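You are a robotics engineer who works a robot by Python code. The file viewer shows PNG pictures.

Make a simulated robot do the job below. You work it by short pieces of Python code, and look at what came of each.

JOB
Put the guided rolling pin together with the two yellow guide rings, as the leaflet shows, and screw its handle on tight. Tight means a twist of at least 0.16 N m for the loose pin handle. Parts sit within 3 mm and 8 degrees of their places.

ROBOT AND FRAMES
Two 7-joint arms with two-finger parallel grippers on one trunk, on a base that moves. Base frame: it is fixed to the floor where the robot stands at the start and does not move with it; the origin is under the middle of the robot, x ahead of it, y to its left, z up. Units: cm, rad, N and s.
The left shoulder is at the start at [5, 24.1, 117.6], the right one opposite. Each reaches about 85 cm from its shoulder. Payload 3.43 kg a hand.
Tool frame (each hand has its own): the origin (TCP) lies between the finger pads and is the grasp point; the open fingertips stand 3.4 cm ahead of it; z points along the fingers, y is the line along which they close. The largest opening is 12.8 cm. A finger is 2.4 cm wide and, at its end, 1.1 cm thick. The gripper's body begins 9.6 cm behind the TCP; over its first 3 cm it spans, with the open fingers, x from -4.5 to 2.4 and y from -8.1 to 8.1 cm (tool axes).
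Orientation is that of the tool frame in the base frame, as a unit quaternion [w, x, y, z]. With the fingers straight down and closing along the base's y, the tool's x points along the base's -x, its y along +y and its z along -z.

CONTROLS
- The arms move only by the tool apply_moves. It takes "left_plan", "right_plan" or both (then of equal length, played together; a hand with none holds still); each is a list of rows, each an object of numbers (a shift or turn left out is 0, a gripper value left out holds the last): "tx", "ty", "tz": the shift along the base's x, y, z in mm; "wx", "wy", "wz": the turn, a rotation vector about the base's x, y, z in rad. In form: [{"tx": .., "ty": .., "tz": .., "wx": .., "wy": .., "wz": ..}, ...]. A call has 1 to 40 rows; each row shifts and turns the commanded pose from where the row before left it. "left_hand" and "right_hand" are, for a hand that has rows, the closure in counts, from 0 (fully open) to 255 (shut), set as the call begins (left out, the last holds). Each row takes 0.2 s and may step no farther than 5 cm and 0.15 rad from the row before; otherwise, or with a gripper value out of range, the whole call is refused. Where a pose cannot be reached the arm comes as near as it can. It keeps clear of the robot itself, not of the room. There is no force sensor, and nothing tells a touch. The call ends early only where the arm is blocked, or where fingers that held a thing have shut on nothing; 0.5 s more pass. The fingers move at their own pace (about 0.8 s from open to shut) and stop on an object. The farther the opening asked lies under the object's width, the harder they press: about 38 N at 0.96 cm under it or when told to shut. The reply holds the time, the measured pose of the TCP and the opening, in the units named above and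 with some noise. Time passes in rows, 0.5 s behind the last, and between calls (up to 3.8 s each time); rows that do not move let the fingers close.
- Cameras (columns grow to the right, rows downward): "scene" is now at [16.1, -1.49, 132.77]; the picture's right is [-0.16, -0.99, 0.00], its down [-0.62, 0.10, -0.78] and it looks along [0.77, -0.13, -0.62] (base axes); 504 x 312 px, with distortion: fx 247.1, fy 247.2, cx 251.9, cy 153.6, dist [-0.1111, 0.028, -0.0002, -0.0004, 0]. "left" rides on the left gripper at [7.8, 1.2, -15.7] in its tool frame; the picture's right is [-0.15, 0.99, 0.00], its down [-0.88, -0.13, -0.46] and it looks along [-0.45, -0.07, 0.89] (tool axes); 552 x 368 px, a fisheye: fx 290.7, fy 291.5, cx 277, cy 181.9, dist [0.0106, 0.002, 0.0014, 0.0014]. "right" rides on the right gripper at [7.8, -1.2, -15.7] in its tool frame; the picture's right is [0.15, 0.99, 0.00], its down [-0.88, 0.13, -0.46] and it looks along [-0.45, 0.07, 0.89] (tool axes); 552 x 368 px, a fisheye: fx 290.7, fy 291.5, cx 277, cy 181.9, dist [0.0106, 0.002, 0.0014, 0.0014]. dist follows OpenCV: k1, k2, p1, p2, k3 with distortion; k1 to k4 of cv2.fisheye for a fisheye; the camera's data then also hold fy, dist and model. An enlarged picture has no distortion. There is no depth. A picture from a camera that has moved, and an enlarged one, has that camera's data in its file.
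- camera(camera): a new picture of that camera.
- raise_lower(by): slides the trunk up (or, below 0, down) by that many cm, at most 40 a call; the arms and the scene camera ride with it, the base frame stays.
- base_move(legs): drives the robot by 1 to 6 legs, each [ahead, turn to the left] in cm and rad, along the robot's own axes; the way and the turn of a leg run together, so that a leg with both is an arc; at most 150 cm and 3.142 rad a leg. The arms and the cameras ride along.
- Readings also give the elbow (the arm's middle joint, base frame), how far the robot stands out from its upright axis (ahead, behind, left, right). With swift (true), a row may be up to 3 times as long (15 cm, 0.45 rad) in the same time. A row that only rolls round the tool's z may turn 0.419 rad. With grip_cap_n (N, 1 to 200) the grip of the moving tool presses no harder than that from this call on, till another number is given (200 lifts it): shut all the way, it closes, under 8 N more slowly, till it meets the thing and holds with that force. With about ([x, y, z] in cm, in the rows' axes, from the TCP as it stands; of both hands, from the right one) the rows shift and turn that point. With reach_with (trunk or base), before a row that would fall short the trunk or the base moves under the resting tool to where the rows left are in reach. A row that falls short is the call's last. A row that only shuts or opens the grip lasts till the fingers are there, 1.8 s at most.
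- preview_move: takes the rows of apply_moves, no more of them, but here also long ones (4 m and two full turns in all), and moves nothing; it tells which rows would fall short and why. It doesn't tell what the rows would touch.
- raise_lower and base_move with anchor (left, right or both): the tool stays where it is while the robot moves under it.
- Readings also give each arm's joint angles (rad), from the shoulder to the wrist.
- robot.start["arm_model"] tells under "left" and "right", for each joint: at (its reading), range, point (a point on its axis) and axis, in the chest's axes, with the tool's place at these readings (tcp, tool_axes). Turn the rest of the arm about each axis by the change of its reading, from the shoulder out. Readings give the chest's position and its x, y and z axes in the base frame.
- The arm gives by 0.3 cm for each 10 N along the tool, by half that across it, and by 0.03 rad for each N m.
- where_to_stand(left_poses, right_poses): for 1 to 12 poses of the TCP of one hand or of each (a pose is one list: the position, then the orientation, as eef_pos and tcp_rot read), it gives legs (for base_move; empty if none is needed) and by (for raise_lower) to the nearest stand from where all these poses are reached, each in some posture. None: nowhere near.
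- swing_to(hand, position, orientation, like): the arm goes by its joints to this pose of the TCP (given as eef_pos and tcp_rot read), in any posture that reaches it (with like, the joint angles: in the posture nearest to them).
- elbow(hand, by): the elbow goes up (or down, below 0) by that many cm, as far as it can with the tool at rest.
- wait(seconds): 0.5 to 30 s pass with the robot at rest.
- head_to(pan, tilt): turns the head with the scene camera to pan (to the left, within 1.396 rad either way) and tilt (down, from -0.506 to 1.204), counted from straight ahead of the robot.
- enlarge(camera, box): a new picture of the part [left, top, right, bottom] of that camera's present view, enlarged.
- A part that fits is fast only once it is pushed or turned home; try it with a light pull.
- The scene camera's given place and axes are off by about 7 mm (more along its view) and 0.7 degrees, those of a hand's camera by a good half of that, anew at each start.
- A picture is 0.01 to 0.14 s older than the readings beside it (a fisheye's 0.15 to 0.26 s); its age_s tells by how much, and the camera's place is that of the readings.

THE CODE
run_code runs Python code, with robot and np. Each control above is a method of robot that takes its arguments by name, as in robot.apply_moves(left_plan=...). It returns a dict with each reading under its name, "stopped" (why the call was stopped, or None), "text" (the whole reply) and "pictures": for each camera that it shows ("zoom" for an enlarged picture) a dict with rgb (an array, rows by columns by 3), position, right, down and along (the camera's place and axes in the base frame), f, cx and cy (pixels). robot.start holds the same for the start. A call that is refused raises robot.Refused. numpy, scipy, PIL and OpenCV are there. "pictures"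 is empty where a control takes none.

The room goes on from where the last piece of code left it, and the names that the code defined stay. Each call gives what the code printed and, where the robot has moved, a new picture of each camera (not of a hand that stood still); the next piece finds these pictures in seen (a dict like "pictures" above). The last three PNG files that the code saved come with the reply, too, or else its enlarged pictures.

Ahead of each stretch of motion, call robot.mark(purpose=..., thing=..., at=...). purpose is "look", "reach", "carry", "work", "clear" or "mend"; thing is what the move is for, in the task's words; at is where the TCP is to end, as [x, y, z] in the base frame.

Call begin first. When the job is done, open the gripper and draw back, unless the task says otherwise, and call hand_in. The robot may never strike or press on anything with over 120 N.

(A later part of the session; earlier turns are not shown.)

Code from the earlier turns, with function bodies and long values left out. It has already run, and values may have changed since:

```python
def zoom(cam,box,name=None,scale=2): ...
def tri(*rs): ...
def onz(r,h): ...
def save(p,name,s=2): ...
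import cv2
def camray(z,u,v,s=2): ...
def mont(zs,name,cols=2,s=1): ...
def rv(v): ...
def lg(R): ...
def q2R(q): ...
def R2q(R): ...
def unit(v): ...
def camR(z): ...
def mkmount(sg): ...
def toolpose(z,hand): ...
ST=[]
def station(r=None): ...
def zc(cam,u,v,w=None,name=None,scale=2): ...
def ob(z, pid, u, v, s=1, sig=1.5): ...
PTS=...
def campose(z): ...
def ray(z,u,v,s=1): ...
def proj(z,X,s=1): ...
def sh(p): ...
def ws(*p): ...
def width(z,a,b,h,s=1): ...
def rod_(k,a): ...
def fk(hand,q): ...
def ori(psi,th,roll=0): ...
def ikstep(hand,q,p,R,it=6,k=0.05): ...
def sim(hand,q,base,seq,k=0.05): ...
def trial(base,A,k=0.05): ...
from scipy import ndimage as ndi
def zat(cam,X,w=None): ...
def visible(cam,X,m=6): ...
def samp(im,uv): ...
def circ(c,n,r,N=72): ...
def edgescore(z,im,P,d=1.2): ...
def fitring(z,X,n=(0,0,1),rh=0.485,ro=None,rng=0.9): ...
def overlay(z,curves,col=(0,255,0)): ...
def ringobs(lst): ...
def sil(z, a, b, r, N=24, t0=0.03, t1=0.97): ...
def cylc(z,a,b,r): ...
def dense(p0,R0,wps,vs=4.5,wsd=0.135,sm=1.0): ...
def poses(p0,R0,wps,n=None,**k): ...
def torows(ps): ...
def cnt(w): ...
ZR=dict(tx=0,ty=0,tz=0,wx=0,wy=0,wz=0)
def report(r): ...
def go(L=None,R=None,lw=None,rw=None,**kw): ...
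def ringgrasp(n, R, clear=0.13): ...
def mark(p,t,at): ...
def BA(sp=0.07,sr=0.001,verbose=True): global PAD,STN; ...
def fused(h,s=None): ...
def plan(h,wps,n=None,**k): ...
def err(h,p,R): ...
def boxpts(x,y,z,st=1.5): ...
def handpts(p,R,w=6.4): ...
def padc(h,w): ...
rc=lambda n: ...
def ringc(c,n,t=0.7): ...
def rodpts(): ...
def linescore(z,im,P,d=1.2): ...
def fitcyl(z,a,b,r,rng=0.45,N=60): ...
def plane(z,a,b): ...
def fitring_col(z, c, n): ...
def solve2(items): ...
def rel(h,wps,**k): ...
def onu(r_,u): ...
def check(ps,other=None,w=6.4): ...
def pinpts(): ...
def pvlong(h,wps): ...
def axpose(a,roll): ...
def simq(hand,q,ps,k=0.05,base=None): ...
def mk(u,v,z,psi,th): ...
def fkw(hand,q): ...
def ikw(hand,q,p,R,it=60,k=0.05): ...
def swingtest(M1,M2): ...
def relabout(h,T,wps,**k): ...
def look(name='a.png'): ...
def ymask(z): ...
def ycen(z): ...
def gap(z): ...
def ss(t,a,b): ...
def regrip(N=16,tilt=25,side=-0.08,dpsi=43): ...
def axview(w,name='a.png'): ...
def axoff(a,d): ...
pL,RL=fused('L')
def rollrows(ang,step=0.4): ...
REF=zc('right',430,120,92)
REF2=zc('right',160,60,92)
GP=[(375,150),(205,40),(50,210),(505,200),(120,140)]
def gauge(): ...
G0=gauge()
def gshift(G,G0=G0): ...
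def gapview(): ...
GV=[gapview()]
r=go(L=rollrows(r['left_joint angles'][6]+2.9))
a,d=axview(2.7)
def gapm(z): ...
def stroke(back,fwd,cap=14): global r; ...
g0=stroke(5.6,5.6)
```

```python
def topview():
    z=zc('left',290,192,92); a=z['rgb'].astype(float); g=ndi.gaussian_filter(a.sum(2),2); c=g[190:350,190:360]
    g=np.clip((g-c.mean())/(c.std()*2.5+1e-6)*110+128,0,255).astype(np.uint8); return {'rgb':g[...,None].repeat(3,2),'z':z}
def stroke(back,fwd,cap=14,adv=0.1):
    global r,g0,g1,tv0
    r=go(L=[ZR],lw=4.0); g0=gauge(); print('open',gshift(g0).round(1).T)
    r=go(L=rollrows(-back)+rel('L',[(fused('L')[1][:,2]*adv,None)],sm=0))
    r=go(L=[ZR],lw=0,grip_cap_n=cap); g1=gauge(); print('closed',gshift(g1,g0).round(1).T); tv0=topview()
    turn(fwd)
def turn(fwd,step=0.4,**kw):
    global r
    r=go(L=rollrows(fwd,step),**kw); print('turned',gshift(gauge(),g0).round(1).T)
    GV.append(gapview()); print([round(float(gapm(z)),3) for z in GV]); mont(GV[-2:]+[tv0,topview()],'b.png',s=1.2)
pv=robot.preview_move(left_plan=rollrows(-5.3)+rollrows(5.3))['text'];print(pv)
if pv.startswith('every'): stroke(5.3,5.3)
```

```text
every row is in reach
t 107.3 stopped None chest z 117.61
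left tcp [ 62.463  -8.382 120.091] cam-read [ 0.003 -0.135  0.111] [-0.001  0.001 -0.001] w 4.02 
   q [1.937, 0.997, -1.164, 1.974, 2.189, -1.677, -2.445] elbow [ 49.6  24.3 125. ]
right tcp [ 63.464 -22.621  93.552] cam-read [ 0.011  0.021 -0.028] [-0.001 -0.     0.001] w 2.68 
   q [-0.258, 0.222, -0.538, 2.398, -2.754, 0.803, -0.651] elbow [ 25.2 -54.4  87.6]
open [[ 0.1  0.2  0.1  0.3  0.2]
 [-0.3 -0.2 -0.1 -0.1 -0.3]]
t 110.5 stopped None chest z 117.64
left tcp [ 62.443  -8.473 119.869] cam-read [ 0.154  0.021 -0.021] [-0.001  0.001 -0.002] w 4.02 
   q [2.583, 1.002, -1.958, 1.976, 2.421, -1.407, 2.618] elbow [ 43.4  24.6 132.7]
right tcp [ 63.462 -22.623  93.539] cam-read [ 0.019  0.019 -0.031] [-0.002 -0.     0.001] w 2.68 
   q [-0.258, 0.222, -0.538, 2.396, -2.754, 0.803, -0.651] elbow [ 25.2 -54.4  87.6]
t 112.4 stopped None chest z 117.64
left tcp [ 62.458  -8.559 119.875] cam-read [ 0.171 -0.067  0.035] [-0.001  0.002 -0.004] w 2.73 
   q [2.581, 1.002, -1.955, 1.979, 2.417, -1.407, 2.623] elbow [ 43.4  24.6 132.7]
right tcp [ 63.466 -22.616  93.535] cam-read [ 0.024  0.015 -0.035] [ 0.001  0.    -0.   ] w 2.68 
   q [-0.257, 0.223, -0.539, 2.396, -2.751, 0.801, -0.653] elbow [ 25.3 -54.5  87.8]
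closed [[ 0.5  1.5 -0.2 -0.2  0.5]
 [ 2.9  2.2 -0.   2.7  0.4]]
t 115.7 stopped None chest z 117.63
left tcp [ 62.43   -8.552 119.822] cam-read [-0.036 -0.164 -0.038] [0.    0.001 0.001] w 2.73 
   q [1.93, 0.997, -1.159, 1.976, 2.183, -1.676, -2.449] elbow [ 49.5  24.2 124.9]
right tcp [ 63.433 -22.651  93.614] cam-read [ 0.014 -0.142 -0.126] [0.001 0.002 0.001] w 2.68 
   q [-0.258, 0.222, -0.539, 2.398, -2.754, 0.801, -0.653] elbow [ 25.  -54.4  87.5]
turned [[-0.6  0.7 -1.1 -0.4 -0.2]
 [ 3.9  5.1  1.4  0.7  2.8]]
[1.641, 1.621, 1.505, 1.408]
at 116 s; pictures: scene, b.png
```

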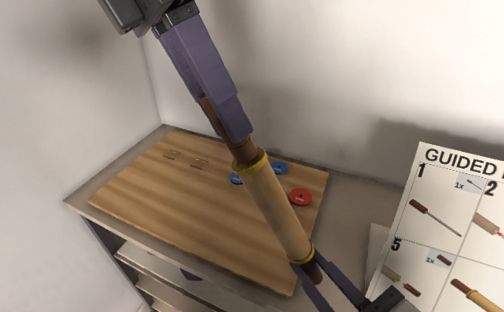

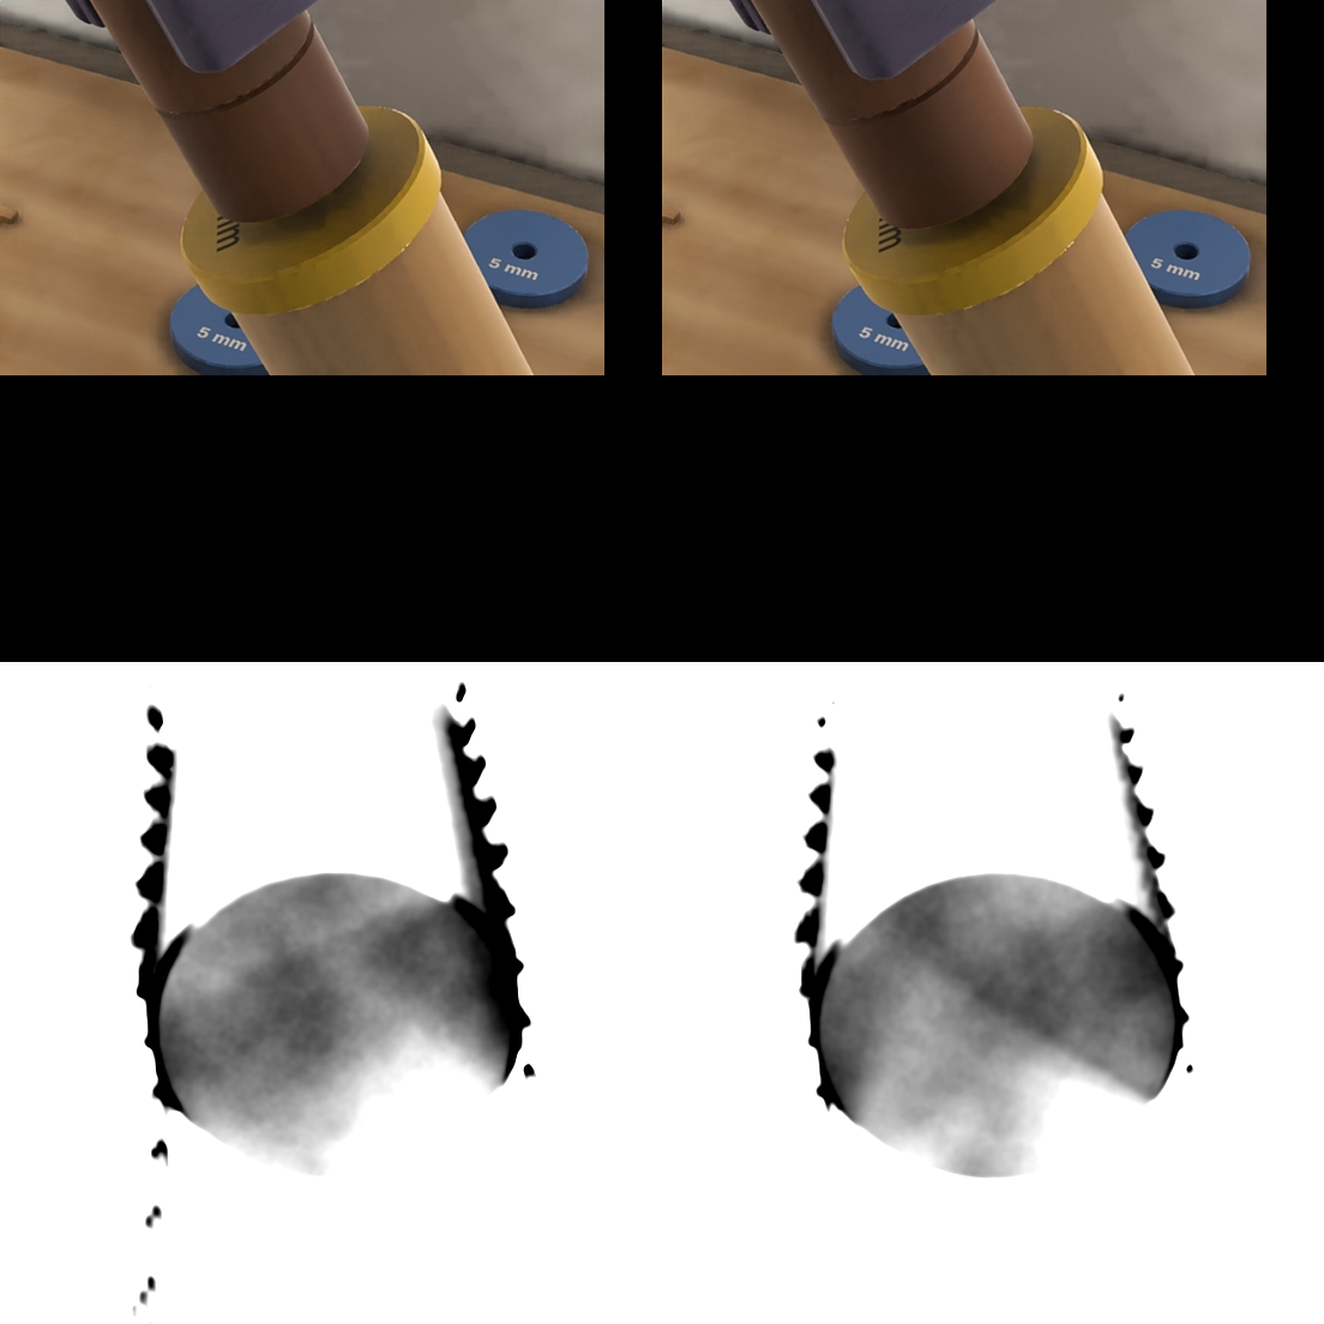

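```python
def topview():
    z=zc('left',288,160,92); return z
def twist():
    s_=gshift(gauge(),g0); return s_[:,0].mean()
stroke(5.3,2.1)
for k in range(2):
    if abs(twist())>3: break
    turn(1.6)
print('twist px',twist())
```

```text
t 116.4 stopped None chest z 117.63
left tcp [ 62.258  -8.579 120.062] cam-read [ 0.001 -0.073  0.192] [ 0.     0.001 -0.002] w 4.02 
   q [1.932, 0.997, -1.159, 1.976, 2.187, -1.676, -2.447] elbow [ 49.5  24.2 124.9]
right tcp [ 63.274 -22.599  93.613] cam-read [-0.15   0.023  0.073] [-0.    -0.002  0.003] w 2.68 
   q [-0.258, 0.222, -0.538, 2.396, -2.754, 0.805, -0.651] elbow [ 25.  -54.4  87.5]
open [[ 2.5  1.6  0.7  5.6  0.5]
 [-4.9 -5.9 -2.1 -3.2 -4.9]]
t 119.8 stopped None chest z 117.62
left tcp [ 62.542  -8.363 119.763] cam-read [ 0.184 -0.023  0.043] [ 0.001  0.    -0.001] w 4.02 
   q [2.597, 1.0, -1.976, 1.979, 2.424, -1.398, 2.616] elbow [ 42.9  24.3 132.8]
right tcp [ 63.277 -22.567  93.673] cam-read [-0.15   0.014  0.083] [-0.003 -0.002  0.   ] w 2.68 
   q [-0.258, 0.222, -0.538, 2.398, -2.754, 0.803, -0.651] elbow [ 25.  -54.4  87.5]
t 121.5 stopped None chest z 117.62
left tcp [ 62.496  -8.617 119.777] cam-read [ 0.105 -0.222  0.087] [-0.001  0.002  0.001] w 2.74 
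   q [2.594, 1.002, -1.974, 1.981, 2.423, -1.398, 2.611] elbow [ 42.9  24.3 132.8]
right tcp [ 63.447 -22.665  93.64 ] cam-read [-0.025 -0.048  0.04 ] [0.    0.    0.003] w 2.68 
   q [-0.258, 0.223, -0.538, 2.398, -2.752, 0.801, -0.653] elbow [ 25.2 -54.4  87.8]
closed [[-2.1 -0.3 -0.7 -5.4  0.2]
 [ 6.4  7.6  2.1  3.6  5.2]]
t 123.3 stopped None chest z 117.66
left tcp [ 62.536  -8.589 119.826] cam-read [ 0.13  -0.122  0.066] [-0.004  0.     0.001] w 2.74 
   q [2.307, 1.035, -1.623, 1.983, 2.307, -1.508, 0.627] elbow [ 46.   24.9 129.3]
right tcp [ 63.428 -22.621  93.734] cam-read [-0.024 -0.031  0.104] [ 0.     0.001 -0.001] w 2.68 
   q [-0.26, 0.223, -0.538, 2.396, -2.751, 0.799, -0.651] elbow [ 25.2 -54.4  87.8]
turned [[-3.6 -2.9 -1.3 -5.9 -1.2]
 [ 6.4  8.9  3.8  2.9  8.1]]
[1.641, 1.621, 1.505, 1.408, 1.364]
t 124.8 stopped None chest z 117.63
left tcp [ 62.47   -8.404 119.731] cam-read [ 0.056  0.022 -0.019] [-0.     0.002  0.001] w 2.74 
   q [2.108, 1.03, -1.384, 1.979, 2.244, -1.588, -0.911] elbow [ 47.6  24.9 126.9]
right tcp [ 63.443 -22.604  93.776] cam-read [-0.026 -0.068  0.136] [ 0.002 -0.    -0.001] w 2.68 
   q [-0.258, 0.222, -0.539, 2.398, -2.752, 0.801, -0.651] elbow [ 25.3 -54.4  87.8]
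turned [[-4.7 -3.3 -1.5 -8.9 -1.3]
 [ 6.7  9.9  4.   2.   8.6]]
[1.641, 1.621, 1.505, 1.408, 1.364, 1.262]
twist px -3.9583817
at 125 s; pictures: scene, left, b.png
```

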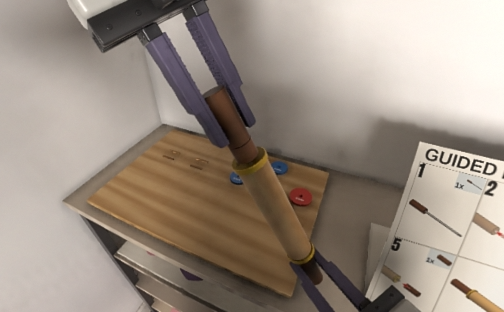

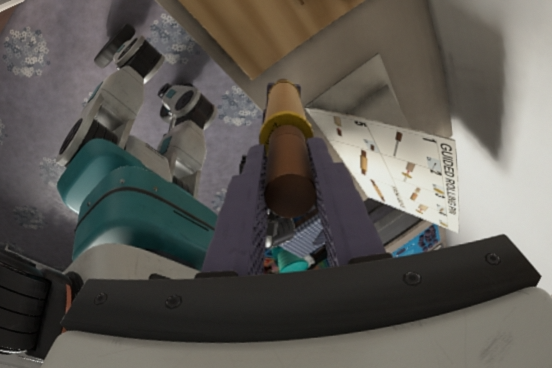

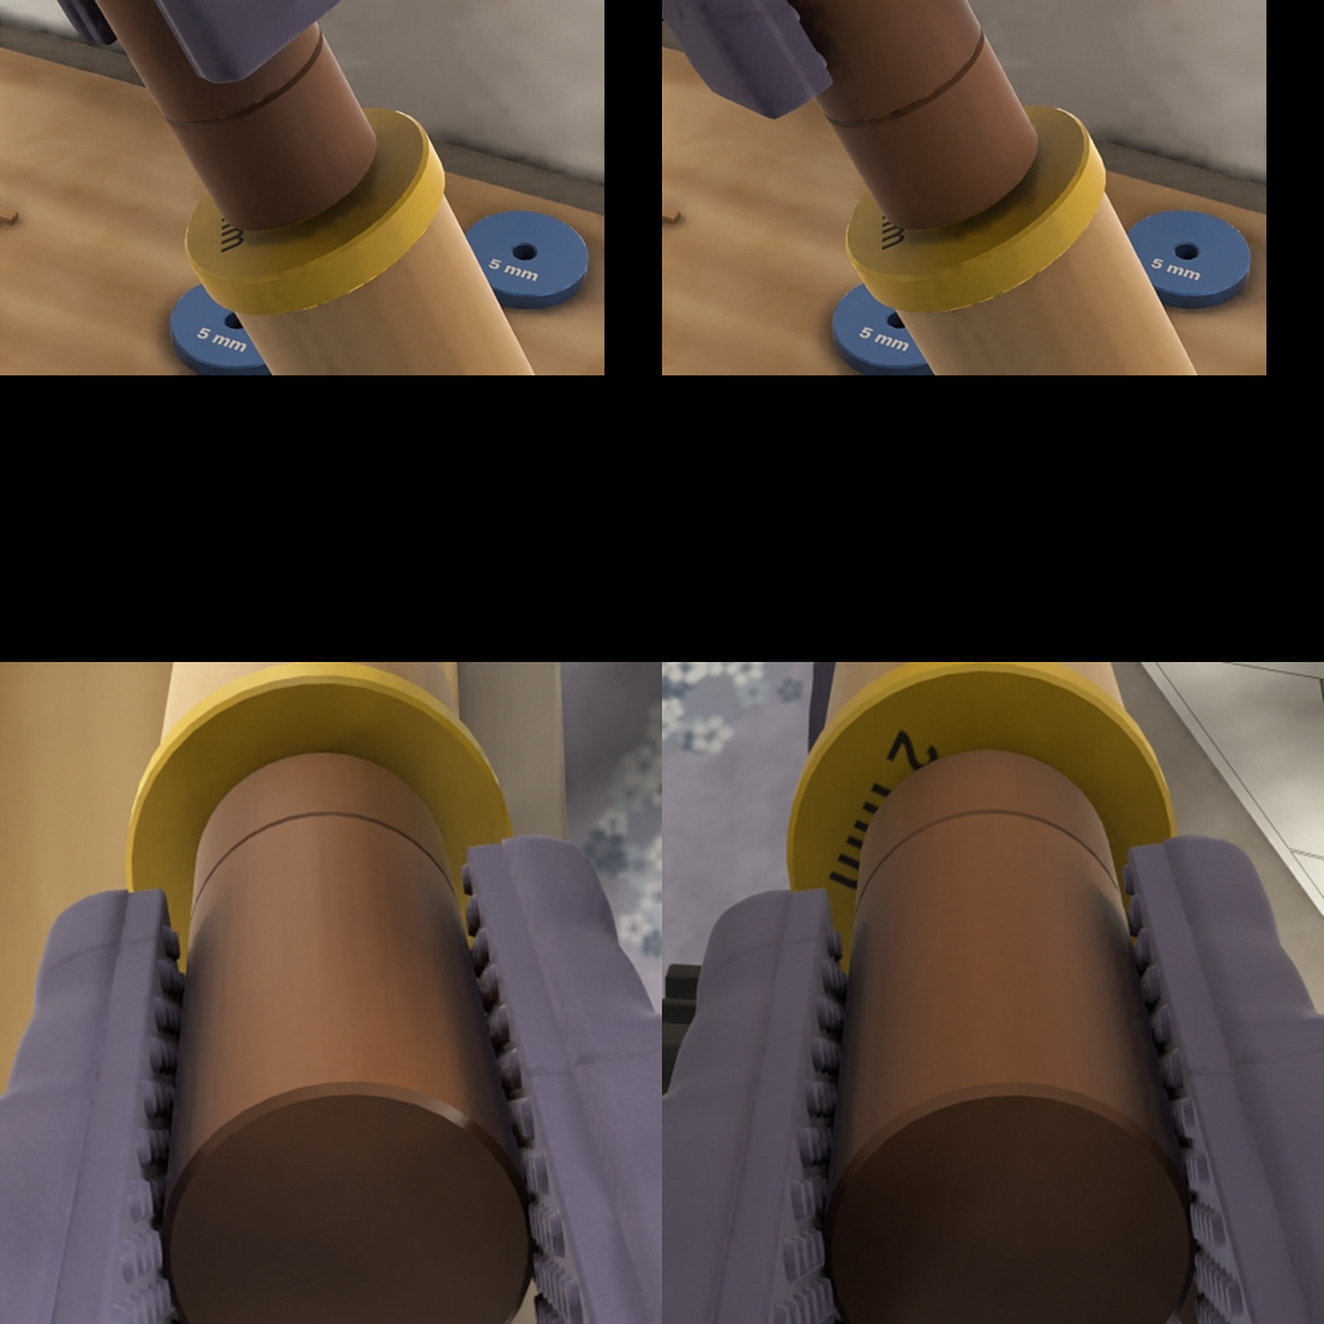

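```python
GP2=[(375,150),(205,40),(50,210),(505,200),(50,280),(170,190)]
def gauge6(G,Gr):
    # small motion of the right hand (tool axes) from the drift of fixed things in its camera
    s=ST[Gr[0]['st']]; pR,RR=s['R']; sh_=gshift(G,Gr); A=[];B=[]
    for i in (0,1,2,3):
        z=Gr[i]; p,d=ray(z,276,276)
        if i==3: n_=unit(ws(-26,0,15.8)); X=p+d*((ws(65.9,-33,84.3)-p)@n_)/(d@n_)
        elif i==0: X=PTS['r2']
        else: X=onz((p,d),0 if i==2 else 85.3)
        J=[]
        for k in range(6):
            dX=-RR[:,k]*1e-3 if k<3 else -np.cross(RR[:,k-3],X-pR)*1e-3
            J.append((proj(z,X+dX)[0]-proj(z,X)[0])/1e-3)
        A.append(np.array(J).T/0.4);B.append(sh_[i]/0.4)
    A.append(np.diag([1/0.05]*3+[1/0.02]*3));B.append(np.zeros(6))
    x=np.linalg.lstsq(np.concatenate(A),np.concatenate(B),rcond=None)[0]
    print('right hand shift',x[:3],'turn mrad',x[3:]*1000,'-> twist %.3f N m'%(-x[3]/0.03),' far px',sh_[2]); return -x[3]/0.03
gauge6(g0,G0);gauge6(g1,G0);gauge6(gauge(),G0)
g0=G0
def turn(fwd,step=0.4,**kw):
    global r
    r=go(L=rollrows(fwd,step),**kw); t=gauge6(gauge(),G0)
    GV.append(gapview()); print([round(float(gapm(z)),3) for z in GV]); mont(GV[-2:]+[tv0,topview()],'b.png',s=1.2); return t
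t=turn(1.6)
```

```text
right hand shift [-0.101 -0.036  0.014] turn mrad [ 0.181 -2.22  -0.178] -> twist -0.006 N m  far px [ 0.711 -2.087]
right hand shift [-0.008 -0.001 -0.006] turn mrad [ 0.926  1.662 -0.808] -> twist -0.031 N m  far px [ 0.015 -0.009]
right hand shift [ 0.014  0.044 -0.021] turn mrad [-0.253  2.568  0.764] -> twist 0.008 N m  far px [-0.76   1.903]
t 126.2 stopped None chest z 117.66
left tcp [ 62.445  -8.455 119.741] cam-read [-0.02  -0.002  0.011] [-0.001  0.002 -0.   ] w 2.74 
   q [1.911, 0.995, -1.143, 1.977, 2.178, -1.679, -2.443] elbow [ 49.9  24.2 124.5]
right tcp [ 63.544 -22.657  93.639] cam-read [ 0.051 -0.122 -0.011] [ 0.    -0.001 -0.001] w 2.68 
   q [-0.258, 0.222, -0.539, 2.398, -2.756, 0.803, -0.651] elbow [ 25.3 -54.4  87.8]
right hand shift [ 0.014  0.042 -0.02 ] turn mrad [-0.417  1.924  0.307] -> twist 0.014 N m  far px [-1.111  1.381]
[1.641, 1.621, 1.505, 1.408, 1.364, 1.262, 1.296]
at 126 s; pictures: scene, left, b.png
```

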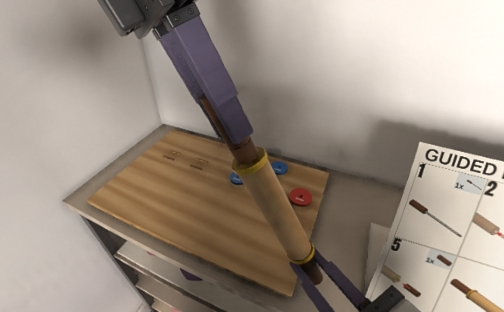

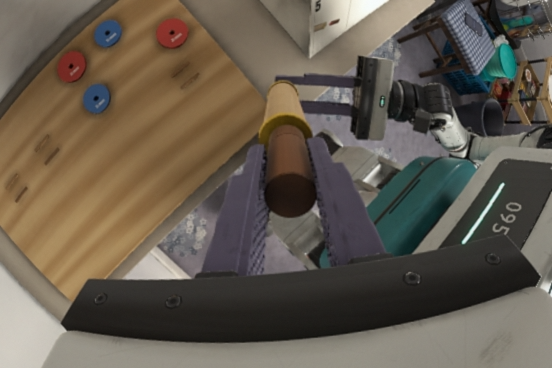

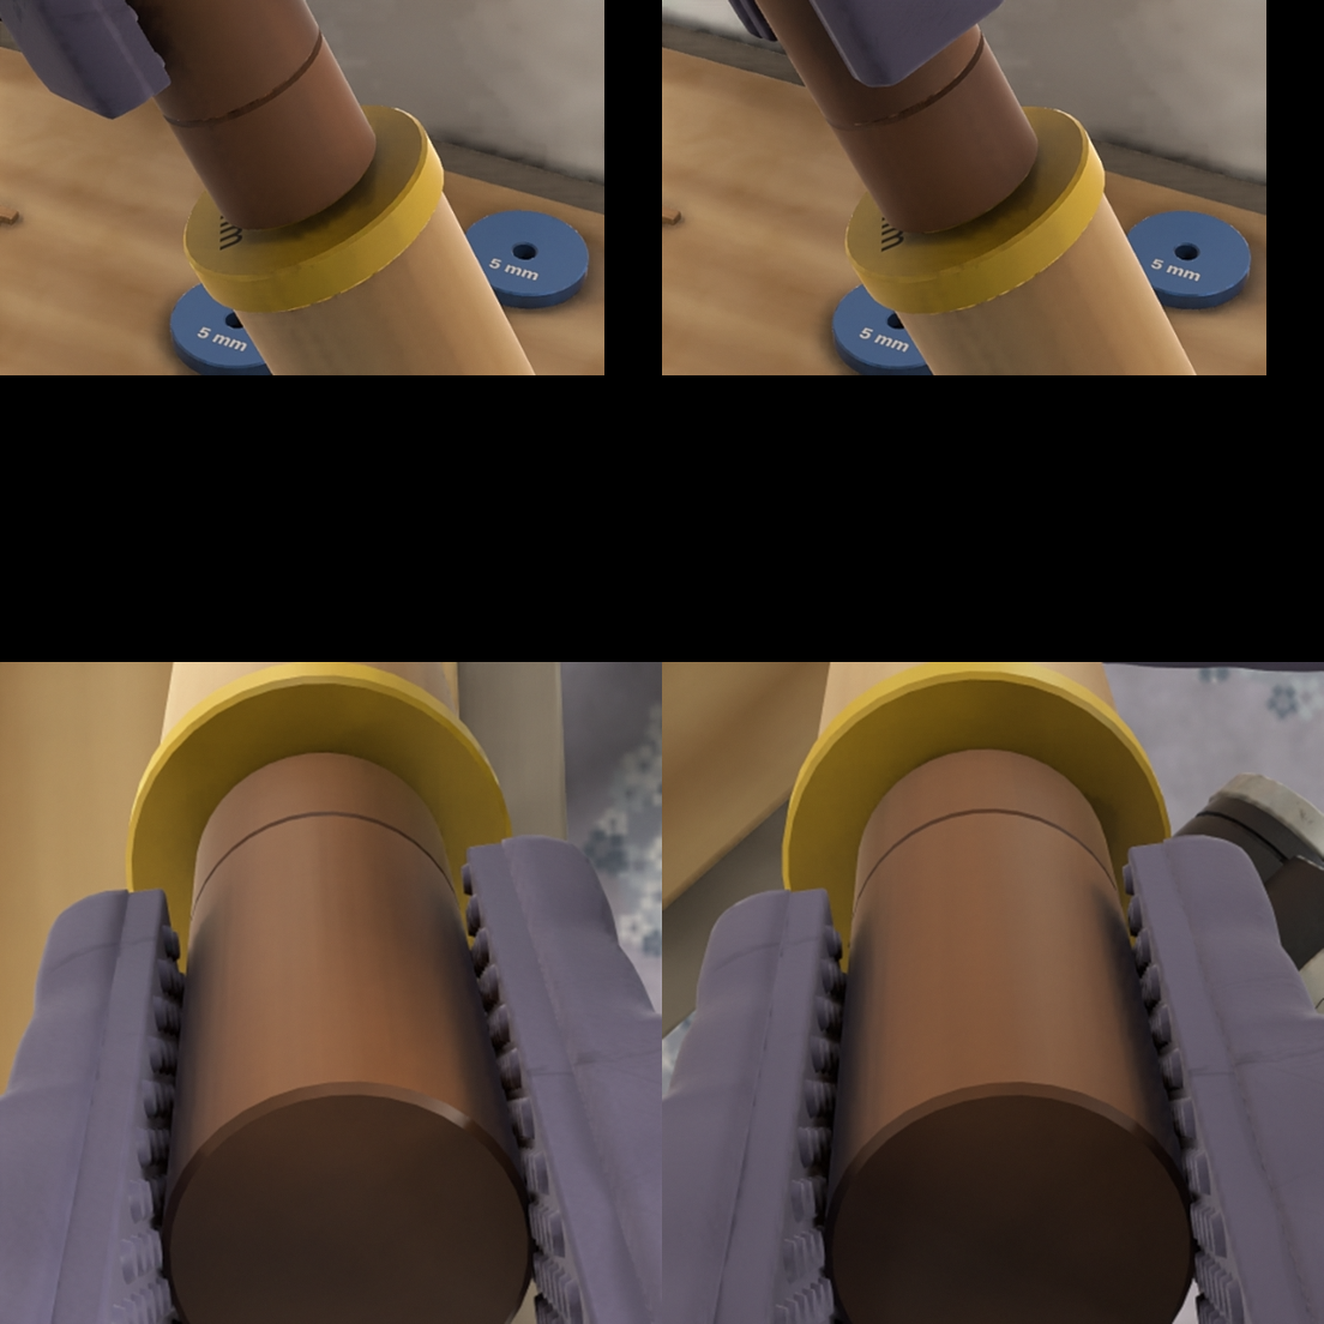

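```python
def rewind(back,cap=14,adv=0.1):
    global r,G0,tv0
    r=go(L=[ZR],lw=4.0)
    r=go(L=rollrows(-back)+rel('L',[(fused('L')[1][:,2]*adv,None)],sm=0))
    Gn=gauge(); gauge6(Gn,G0); G0=Gn
    r=go(L=[ZR],lw=0,grip_cap_n=cap); gauge6(gauge(),G0); tv0=topview()
rewind(5.3)
left_=5.3
for k in range(4):
    t=turn(1.32); left_-=1.32
    if t>0.06: break
print(left_)
```

```text
t 127.2 stopped None chest z 117.63
left tcp [ 62.403  -8.473 119.838] cam-read [0.015 0.068 0.028] [-0.002  0.001  0.001] w 4.01 
   q [1.939, 1.0, -1.173, 1.976, 2.189, -1.667, -2.45] elbow [ 49.4  24.3 124.9]
right tcp [ 63.484 -22.65   93.57 ] cam-read [ 0.034 -0.132 -0.07 ] [-0.003  0.001 -0.   ] w 2.68 
   q [-0.258, 0.222, -0.538, 2.398, -2.754, 0.803, -0.651] elbow [ 25.3 -54.4  87.8]
t 130.5 stopped None chest z 117.65
left tcp [ 62.541  -8.515 119.723] cam-read [ 0.031 -0.021 -0.057] [ 0.001  0.001 -0.001] w 4.01 
   q [2.583, 1.0, -1.965, 1.976, 2.424, -1.403, 2.613] elbow [ 43.1  24.6 132.3]
right tcp [ 63.496 -22.64   93.588] cam-read [ 0.038 -0.125 -0.072] [-0.004  0.     0.001] w 2.68 
   q [-0.258, 0.222, -0.538, 2.398, -2.754, 0.805, -0.651] elbow [ 25.2 -54.5  87.4]
right hand shift [ 0.001 -0.004 -0.011] turn mrad [ 0.117  0.262 -0.128] -> twist -0.004 N m  far px [ 0.092 -0.018]
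t 132.3 stopped None chest z 117.65
left tcp [ 62.501  -8.464 119.709] cam-read [ 0.012  0.087 -0.081] [ 0.002 -0.001 -0.002] w 2.71 
   q [2.583, 1.0, -1.962, 1.979, 2.421, -1.401, 2.613] elbow [ 43.1  24.6 132.3]
right tcp [ 63.405 -22.639  93.682] cam-read [-0.041 -0.104 -0.008] [ 0.001  0.    -0.002] w 2.68 
   q [-0.258, 0.222, -0.538, 2.398, -2.754, 0.801, -0.651] elbow [ 25.1 -54.3  87.6]
right hand shift [ 0.027  0.029 -0.007] turn mrad [ 0.334  2.087 -0.482] -> twist -0.011 N m  far px [-0.784  0.914]
t 134.0 stopped None chest z 117.6
left tcp [ 62.46   -8.585 119.724] cam-read [ 0.246  0.028 -0.056] [ 0.001 -0.001  0.003] w 2.67 
   q [2.403, 1.026, -1.738, 1.981, 2.346, -1.475, 1.372] elbow [ 44.9  24.6 130.2]
right tcp [ 63.39  -22.655  93.671] cam-read [-0.039 -0.107  0.001] [-0.001  0.    -0.002] w 2.68 
   q [-0.258, 0.222, -0.538, 2.398, -2.752, 0.801, -0.651] elbow [ 25.4 -54.2  87.6]
right hand shift [-0.033  0.013  0.028] turn mrad [-0.194  0.304  1.915] -> twist 0.006 N m  far px [0.737 1.205]
[1.641, 1.621, 1.505, 1.408, 1.364, 1.262, 1.296, 1.262]
t 135.4 stopped None chest z 117.48
left tcp [ 62.451  -8.584 119.691] cam-read [ 0.198  0.011 -0.129] [ 0.002 -0.001  0.   ] w 2.67 
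   q [2.236, 1.028, -1.532, 1.977, 2.283, -1.545, 0.119] elbow [ 46.6  25.1 128.4]
right tcp [ 63.436 -22.613  93.729] cam-read [ 0.045 -0.016  0.029] [-0.    -0.001  0.001] w 2.68 
   q [-0.258, 0.222, -0.538, 2.4, -2.752, 0.801, -0.651] elbow [ 25.4 -54.2  87.6]
right hand shift [-0.005  0.023  0.021] turn mrad [0.507 3.083 2.069] -> twist -0.017 N m  far px [0.888 2.719]
[1.641, 1.621, 1.505, 1.408, 1.364, 1.262, 1.296, 1.262, 1.282]
t 136.7 stopped None chest z 117.58
left tcp [ 62.424  -8.614 119.68 ] cam-read [ 0.045 -0.013  0.08 ] [-0.001  0.    -0.   ] w 2.67 
   q [2.082, 1.019, -1.347, 1.984, 2.227, -1.604, -1.148] elbow [ 48.   24.7 126.8]
right tcp [ 63.418 -22.604  93.688] cam-read [ 0.05  -0.013  0.028] [-0.     0.001  0.   ] w 2.68 
   q [-0.258, 0.225, -0.538, 2.396, -2.749, 0.796, -0.653] elbow [ 25.  -54.5  87.5]
right hand shift [-0.028  0.04   0.017] turn mrad [1.15  5.42  0.472] -> twist -0.038 N m  far px [-0.569  2.678]
[1.641, 1.621, 1.505, 1.408, 1.364, 1.262, 1.296, 1.262, 1.282, 1.073]
t 137.9 stopped None chest z 117.67
left tcp [ 62.401  -8.52  119.674] cam-read [0.003 0.093 0.054] [-0.001  0.001 -0.002] w 2.67 
   q [1.927, 0.991, -1.161, 1.983, 2.175, -1.677, -2.417] elbow [ 49.9  24.4 124.8]
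right tcp [ 63.381 -22.558  93.665] cam-read [-0.026  0.02  -0.025] [ 0.     0.002 -0.001] w 2.68 
   q [-0.258, 0.223, -0.539, 2.395, -2.752, 0.796, -0.654] elbow [ 25.  -54.4  88. ]
right hand shift [0.03  0.027 0.019] turn mrad [ 1.086  3.634 -2.152] -> twist -0.036 N m  far px [-1.903  0.76 ]
[1.641, 1.621, 1.505, 1.408, 1.364, 1.262, 1.296, 1.262, 1.282, 1.073, 1.034]
0.01999999999999913
at 138 s; pictures: scene, b.png
```

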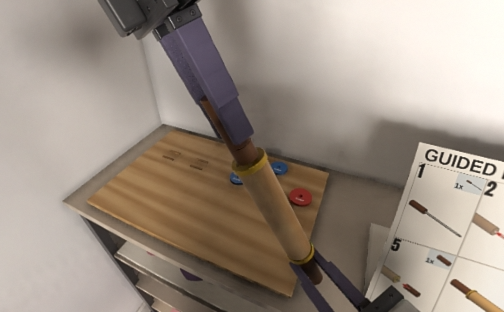

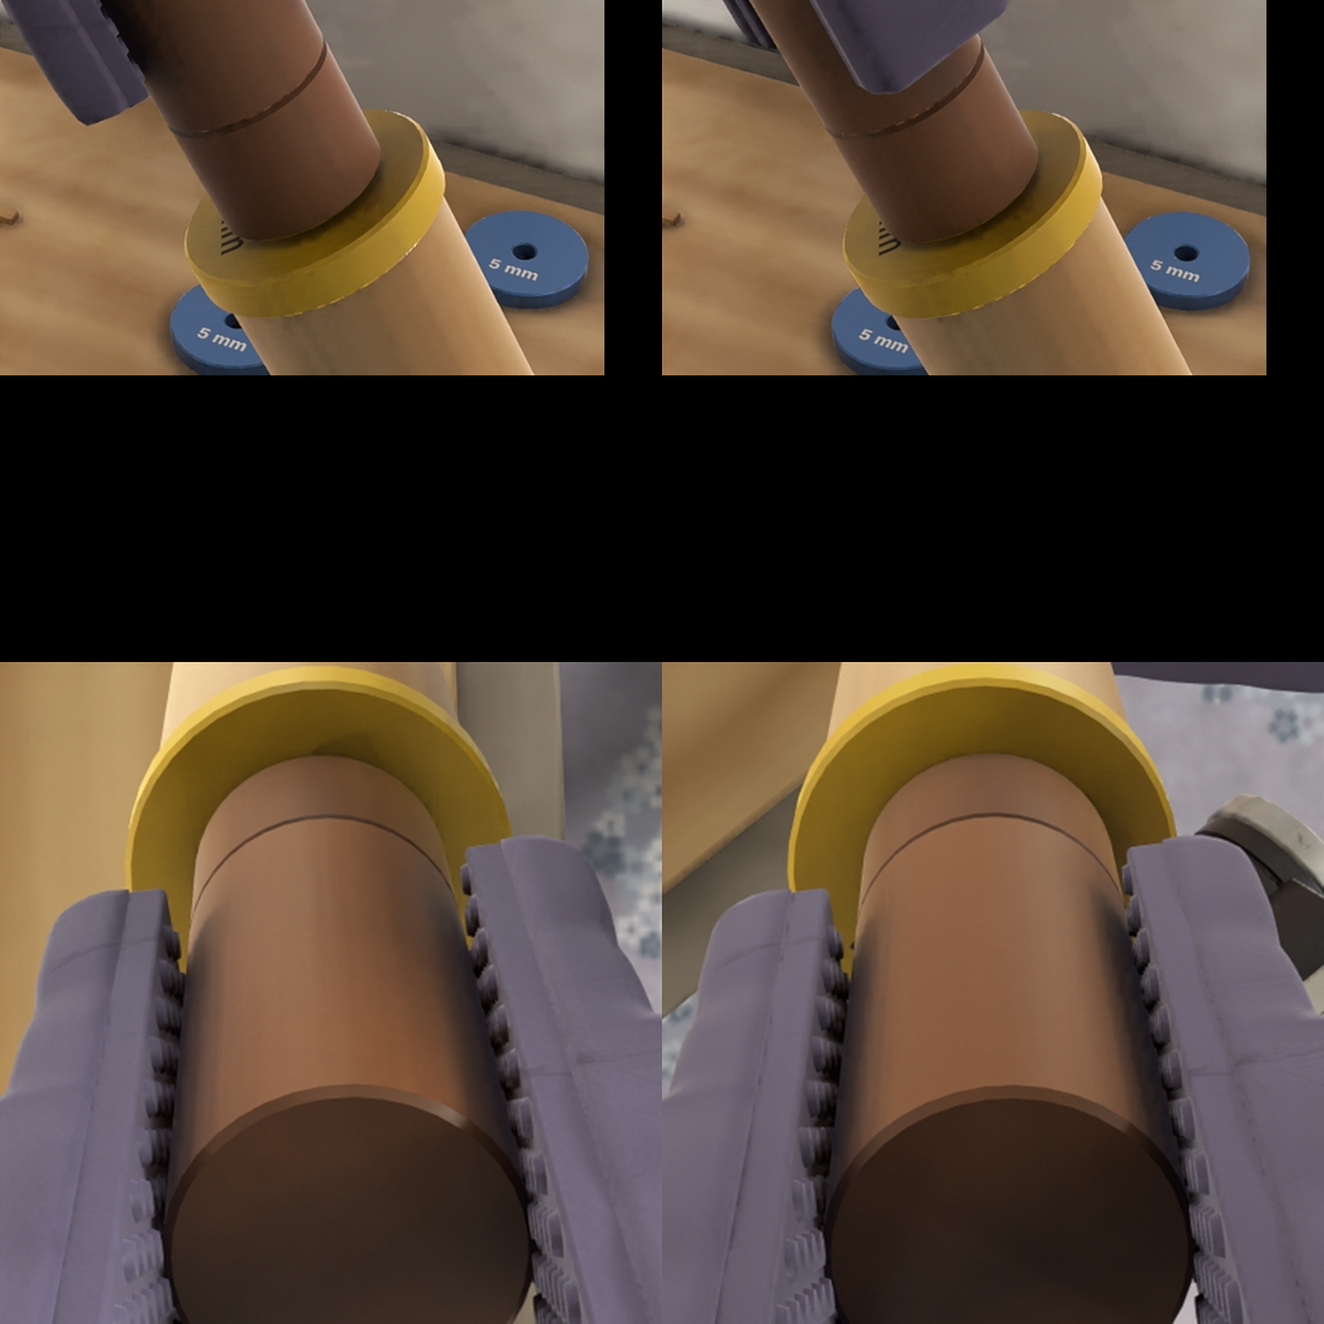

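```python
dv=unit([0.47,0.883]); nv=np.array([dv[1],-dv[0]])
def straight(z):
    t=np.arange(-130,130,0.5);o=np.arange(-130,130,0.5); O,T=np.meshgrid(o,t)
    P=np.array([252,165])+O.reshape(-1,1)*nv+T.reshape(-1,1)*dv
    return samp(z['rgb'].astype(float),P).reshape(len(t),len(o),3)
def gap2(z):
    S=ndi.gaussian_filter(straight(z),(1.2,2,0)); out=[];gs=[];rs=[]
    cols=np.arange(215,335,4)
    for c in cols:
        g=np.log(S[:,c].sum(1)); d2=ndi.gaussian_filter1d(g,4,order=2); gs.append(40+np.argmax(d2[40:150]))
        f=S[:,c,2]/(S[:,c,1]+1); d1=ndi.gaussian_filter1d(f,2,order=1); rs.append(370+np.argmax(d1[370:470]))
    pg_=np.polyfit(cols,gs,2);pr_=np.polyfit(cols,rs,2)
    return (np.polyval(pr_,cols).max()-np.polyval(pg_,cols).max())/2/51.5
print([round(float(gap2(z)),3) for z in GV])
mont([{'rgb':straight(z).astype(np.uint8)} for z in [GV[0],GV[3]]+GV[-4:]],'a.png',3)
```

```text
[3.647, 3.63, 3.513, 3.424, 3.359, 3.345, 3.305, 3.276, 3.261, 3.243, 3.185]
at 138 s; pictures: a.png
```

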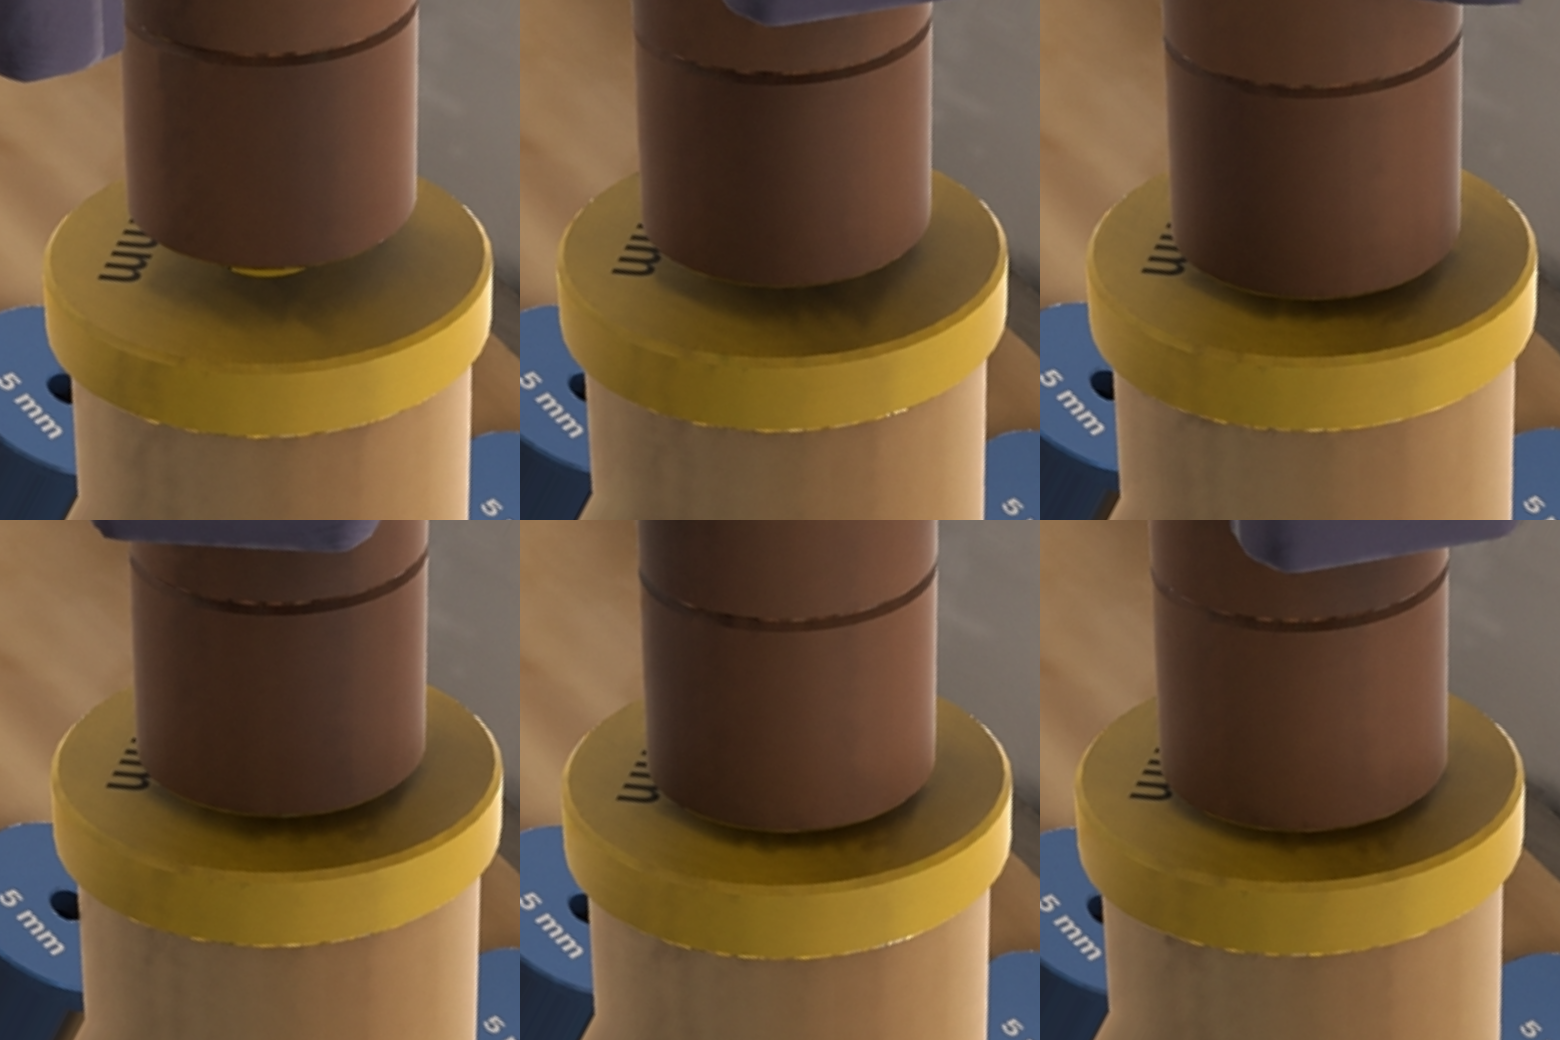

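```python
def turn(fwd,step=0.4,**kw):
    global r
    r=go(L=rollrows(fwd,step),**kw); t=gauge6(gauge(),G0)
    GV.append(gapview()); print([round(float(gap2(z)),3) for z in GV[-6:]]); mont(GV[-2:]+[tv0,topview()],'b.png',s=1.2); return t
rewind(4.4,adv=0.08)
left_=4.4
for k in range(5):
    t=turn(0.88,0.3); left_-=0.88
    if abs(t)>0.07: break
    if k>=2 and gap2(GV[-4])-gap2(GV[-1])<0.025: break
print(left_)
```

```text
t 138.7 stopped None chest z 117.67
left tcp [ 62.418  -8.565 119.77 ] cam-read [ 0.01  -0.114  0.13 ] [-0.001 -0.001 -0.   ] w 3.97 
   q [1.927, 0.991, -1.159, 1.983, 2.175, -1.679, -2.421] elbow [ 49.9  24.4 124.8]
right tcp [ 63.558 -22.567  93.687] cam-read [0.084 0.084 0.167] [-0.    -0.002  0.001] w 2.68 
   q [-0.26, 0.223, -0.538, 2.395, -2.754, 0.799, -0.653] elbow [ 24.9 -54.5  87.7]
t 141.4 stopped None chest z 117.64
left tcp [ 62.436  -8.449 119.748] cam-read [0.142 0.096 0.058] [ 0.    -0.001  0.   ] w 3.97 
   q [2.459, 1.019, -1.803, 1.991, 2.353, -1.45, 1.81] elbow [ 44.2  24.7 131. ]
right tcp [ 63.563 -22.559  93.718] cam-read [0.091 0.071 0.168] [ 0.001 -0.     0.003] w 2.68 
   q [-0.258, 0.223, -0.539, 2.396, -2.754, 0.801, -0.653] elbow [ 25.  -54.6  87.7]
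right hand shift [-0.019 -0.003 -0.002] turn mrad [ 0.105 -0.372  0.061] -> twist -0.004 N m  far px [ 0.297 -0.377]
t 143.3 stopped None chest z 117.64
left tcp [ 62.276  -8.478 119.672] cam-read [-0.04   0.131 -0.008] [ 0.     0.002 -0.002] w 2.7 
   q [2.456, 1.021, -1.799, 1.99, 2.353, -1.45, 1.799] elbow [ 44.2  24.7 131. ]
right tcp [ 63.555 -22.559  93.709] cam-read [0.093 0.082 0.169] [ 0.001 -0.001  0.005] w 2.68 
   q [-0.258, 0.223, -0.538, 2.395, -2.751, 0.798, -0.653] elbow [ 25.  -54.6  87.7]
right hand shift [-0.003  0.005  0.019] turn mrad [-0.245 -0.286  1.132] -> twist 0.008 N m  far px [0.489 0.641]
t 144.4 stopped None chest z 117.59
left tcp [ 62.628  -8.495 119.683] cam-read [0.13  0.089 0.103] [ 0.003 -0.003  0.002] w 2.72 
   q [2.332, 1.03, -1.653, 1.981, 2.314, -1.499, 0.965] elbow [ 45.3  24.9 129.5]
right tcp [ 63.486 -22.581  93.557] cam-read [ 0.021  0.055 -0.003] [-0.001  0.002  0.001] w 2.68 
   q [-0.264, 0.216, -0.539, 2.398, -2.759, 0.799, -0.651] elbow [ 25.3 -54.7  87.6]
right hand shift [0.022 0.109 0.042] turn mrad [-5.754  0.552  2.597] -> twist 0.192 N m  far px [-6.833  4.503]
[3.305, 3.276, 3.261, 3.243, 3.185, 3.215]
3.5200000000000005
at 144 s; pictures: scene, left, b.png
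```

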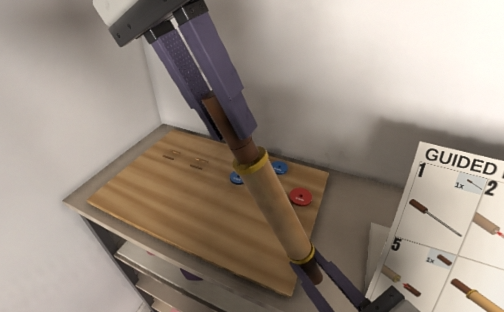

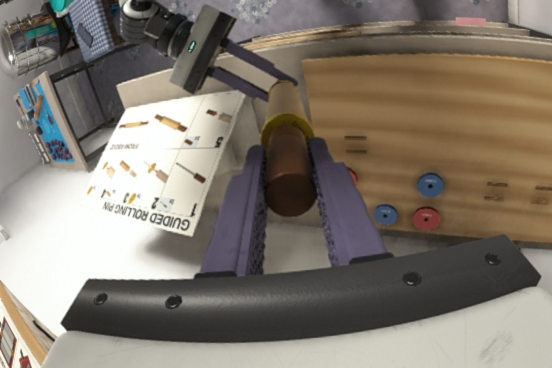

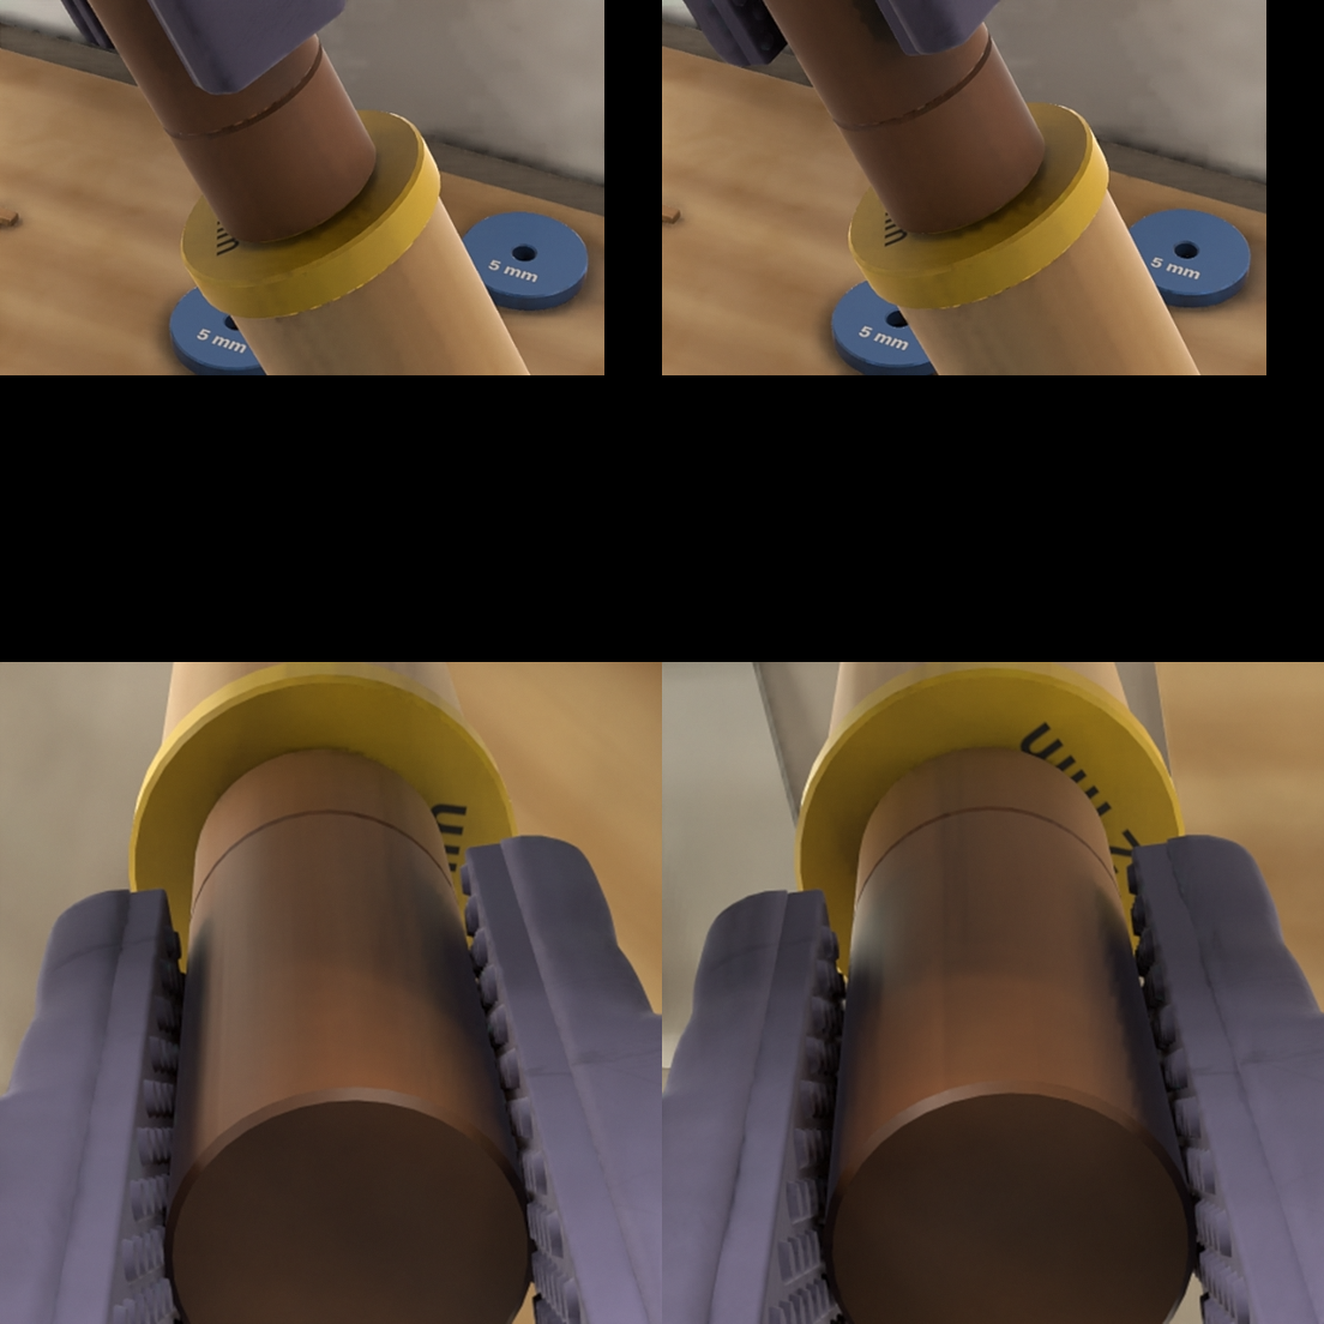

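```python
tv0=topview()
mark('work','loose pin handle, tighten it',fused('L')[0])
r=go(L=[ZR]*3+rollrows(0.3,0.08),lw=0,grip_cap_n=24); t=gauge6(gauge(),G0)
GV.append(gapview()); print([round(float(gap2(z)),3) for z in GV[-6:]]); mont(GV[-2:]+[tv0,topview()],'b.png',s=1.2)
```

```text
t 146.5 stopped None chest z 117.62
left tcp [ 62.421  -8.542 119.715] cam-read [-0.142  0.098  0.045] [ 0.001 -0.001 -0.001] w 2.64 
   q [2.307, 1.03, -1.62, 1.984, 2.302, -1.508, 0.684] elbow [ 45.7  25.2 129.4]
right tcp [ 63.351 -22.599  93.628] cam-read [-0.135  0.076  0.078] [ 0.002 -0.    -0.002] w 2.68 
   q [-0.267, 0.216, -0.539, 2.396, -2.761, 0.791, -0.653] elbow [ 24.9 -54.2  88. ]
right hand shift [-0.027  0.143  0.064] turn mrad [-5.68   4.847  4.104] -> twist 0.189 N m  far px [-7.617  7.507]
[3.276, 3.261, 3.243, 3.185, 3.215, 3.21]
at 147 s; pictures: scene, left, b.png
```

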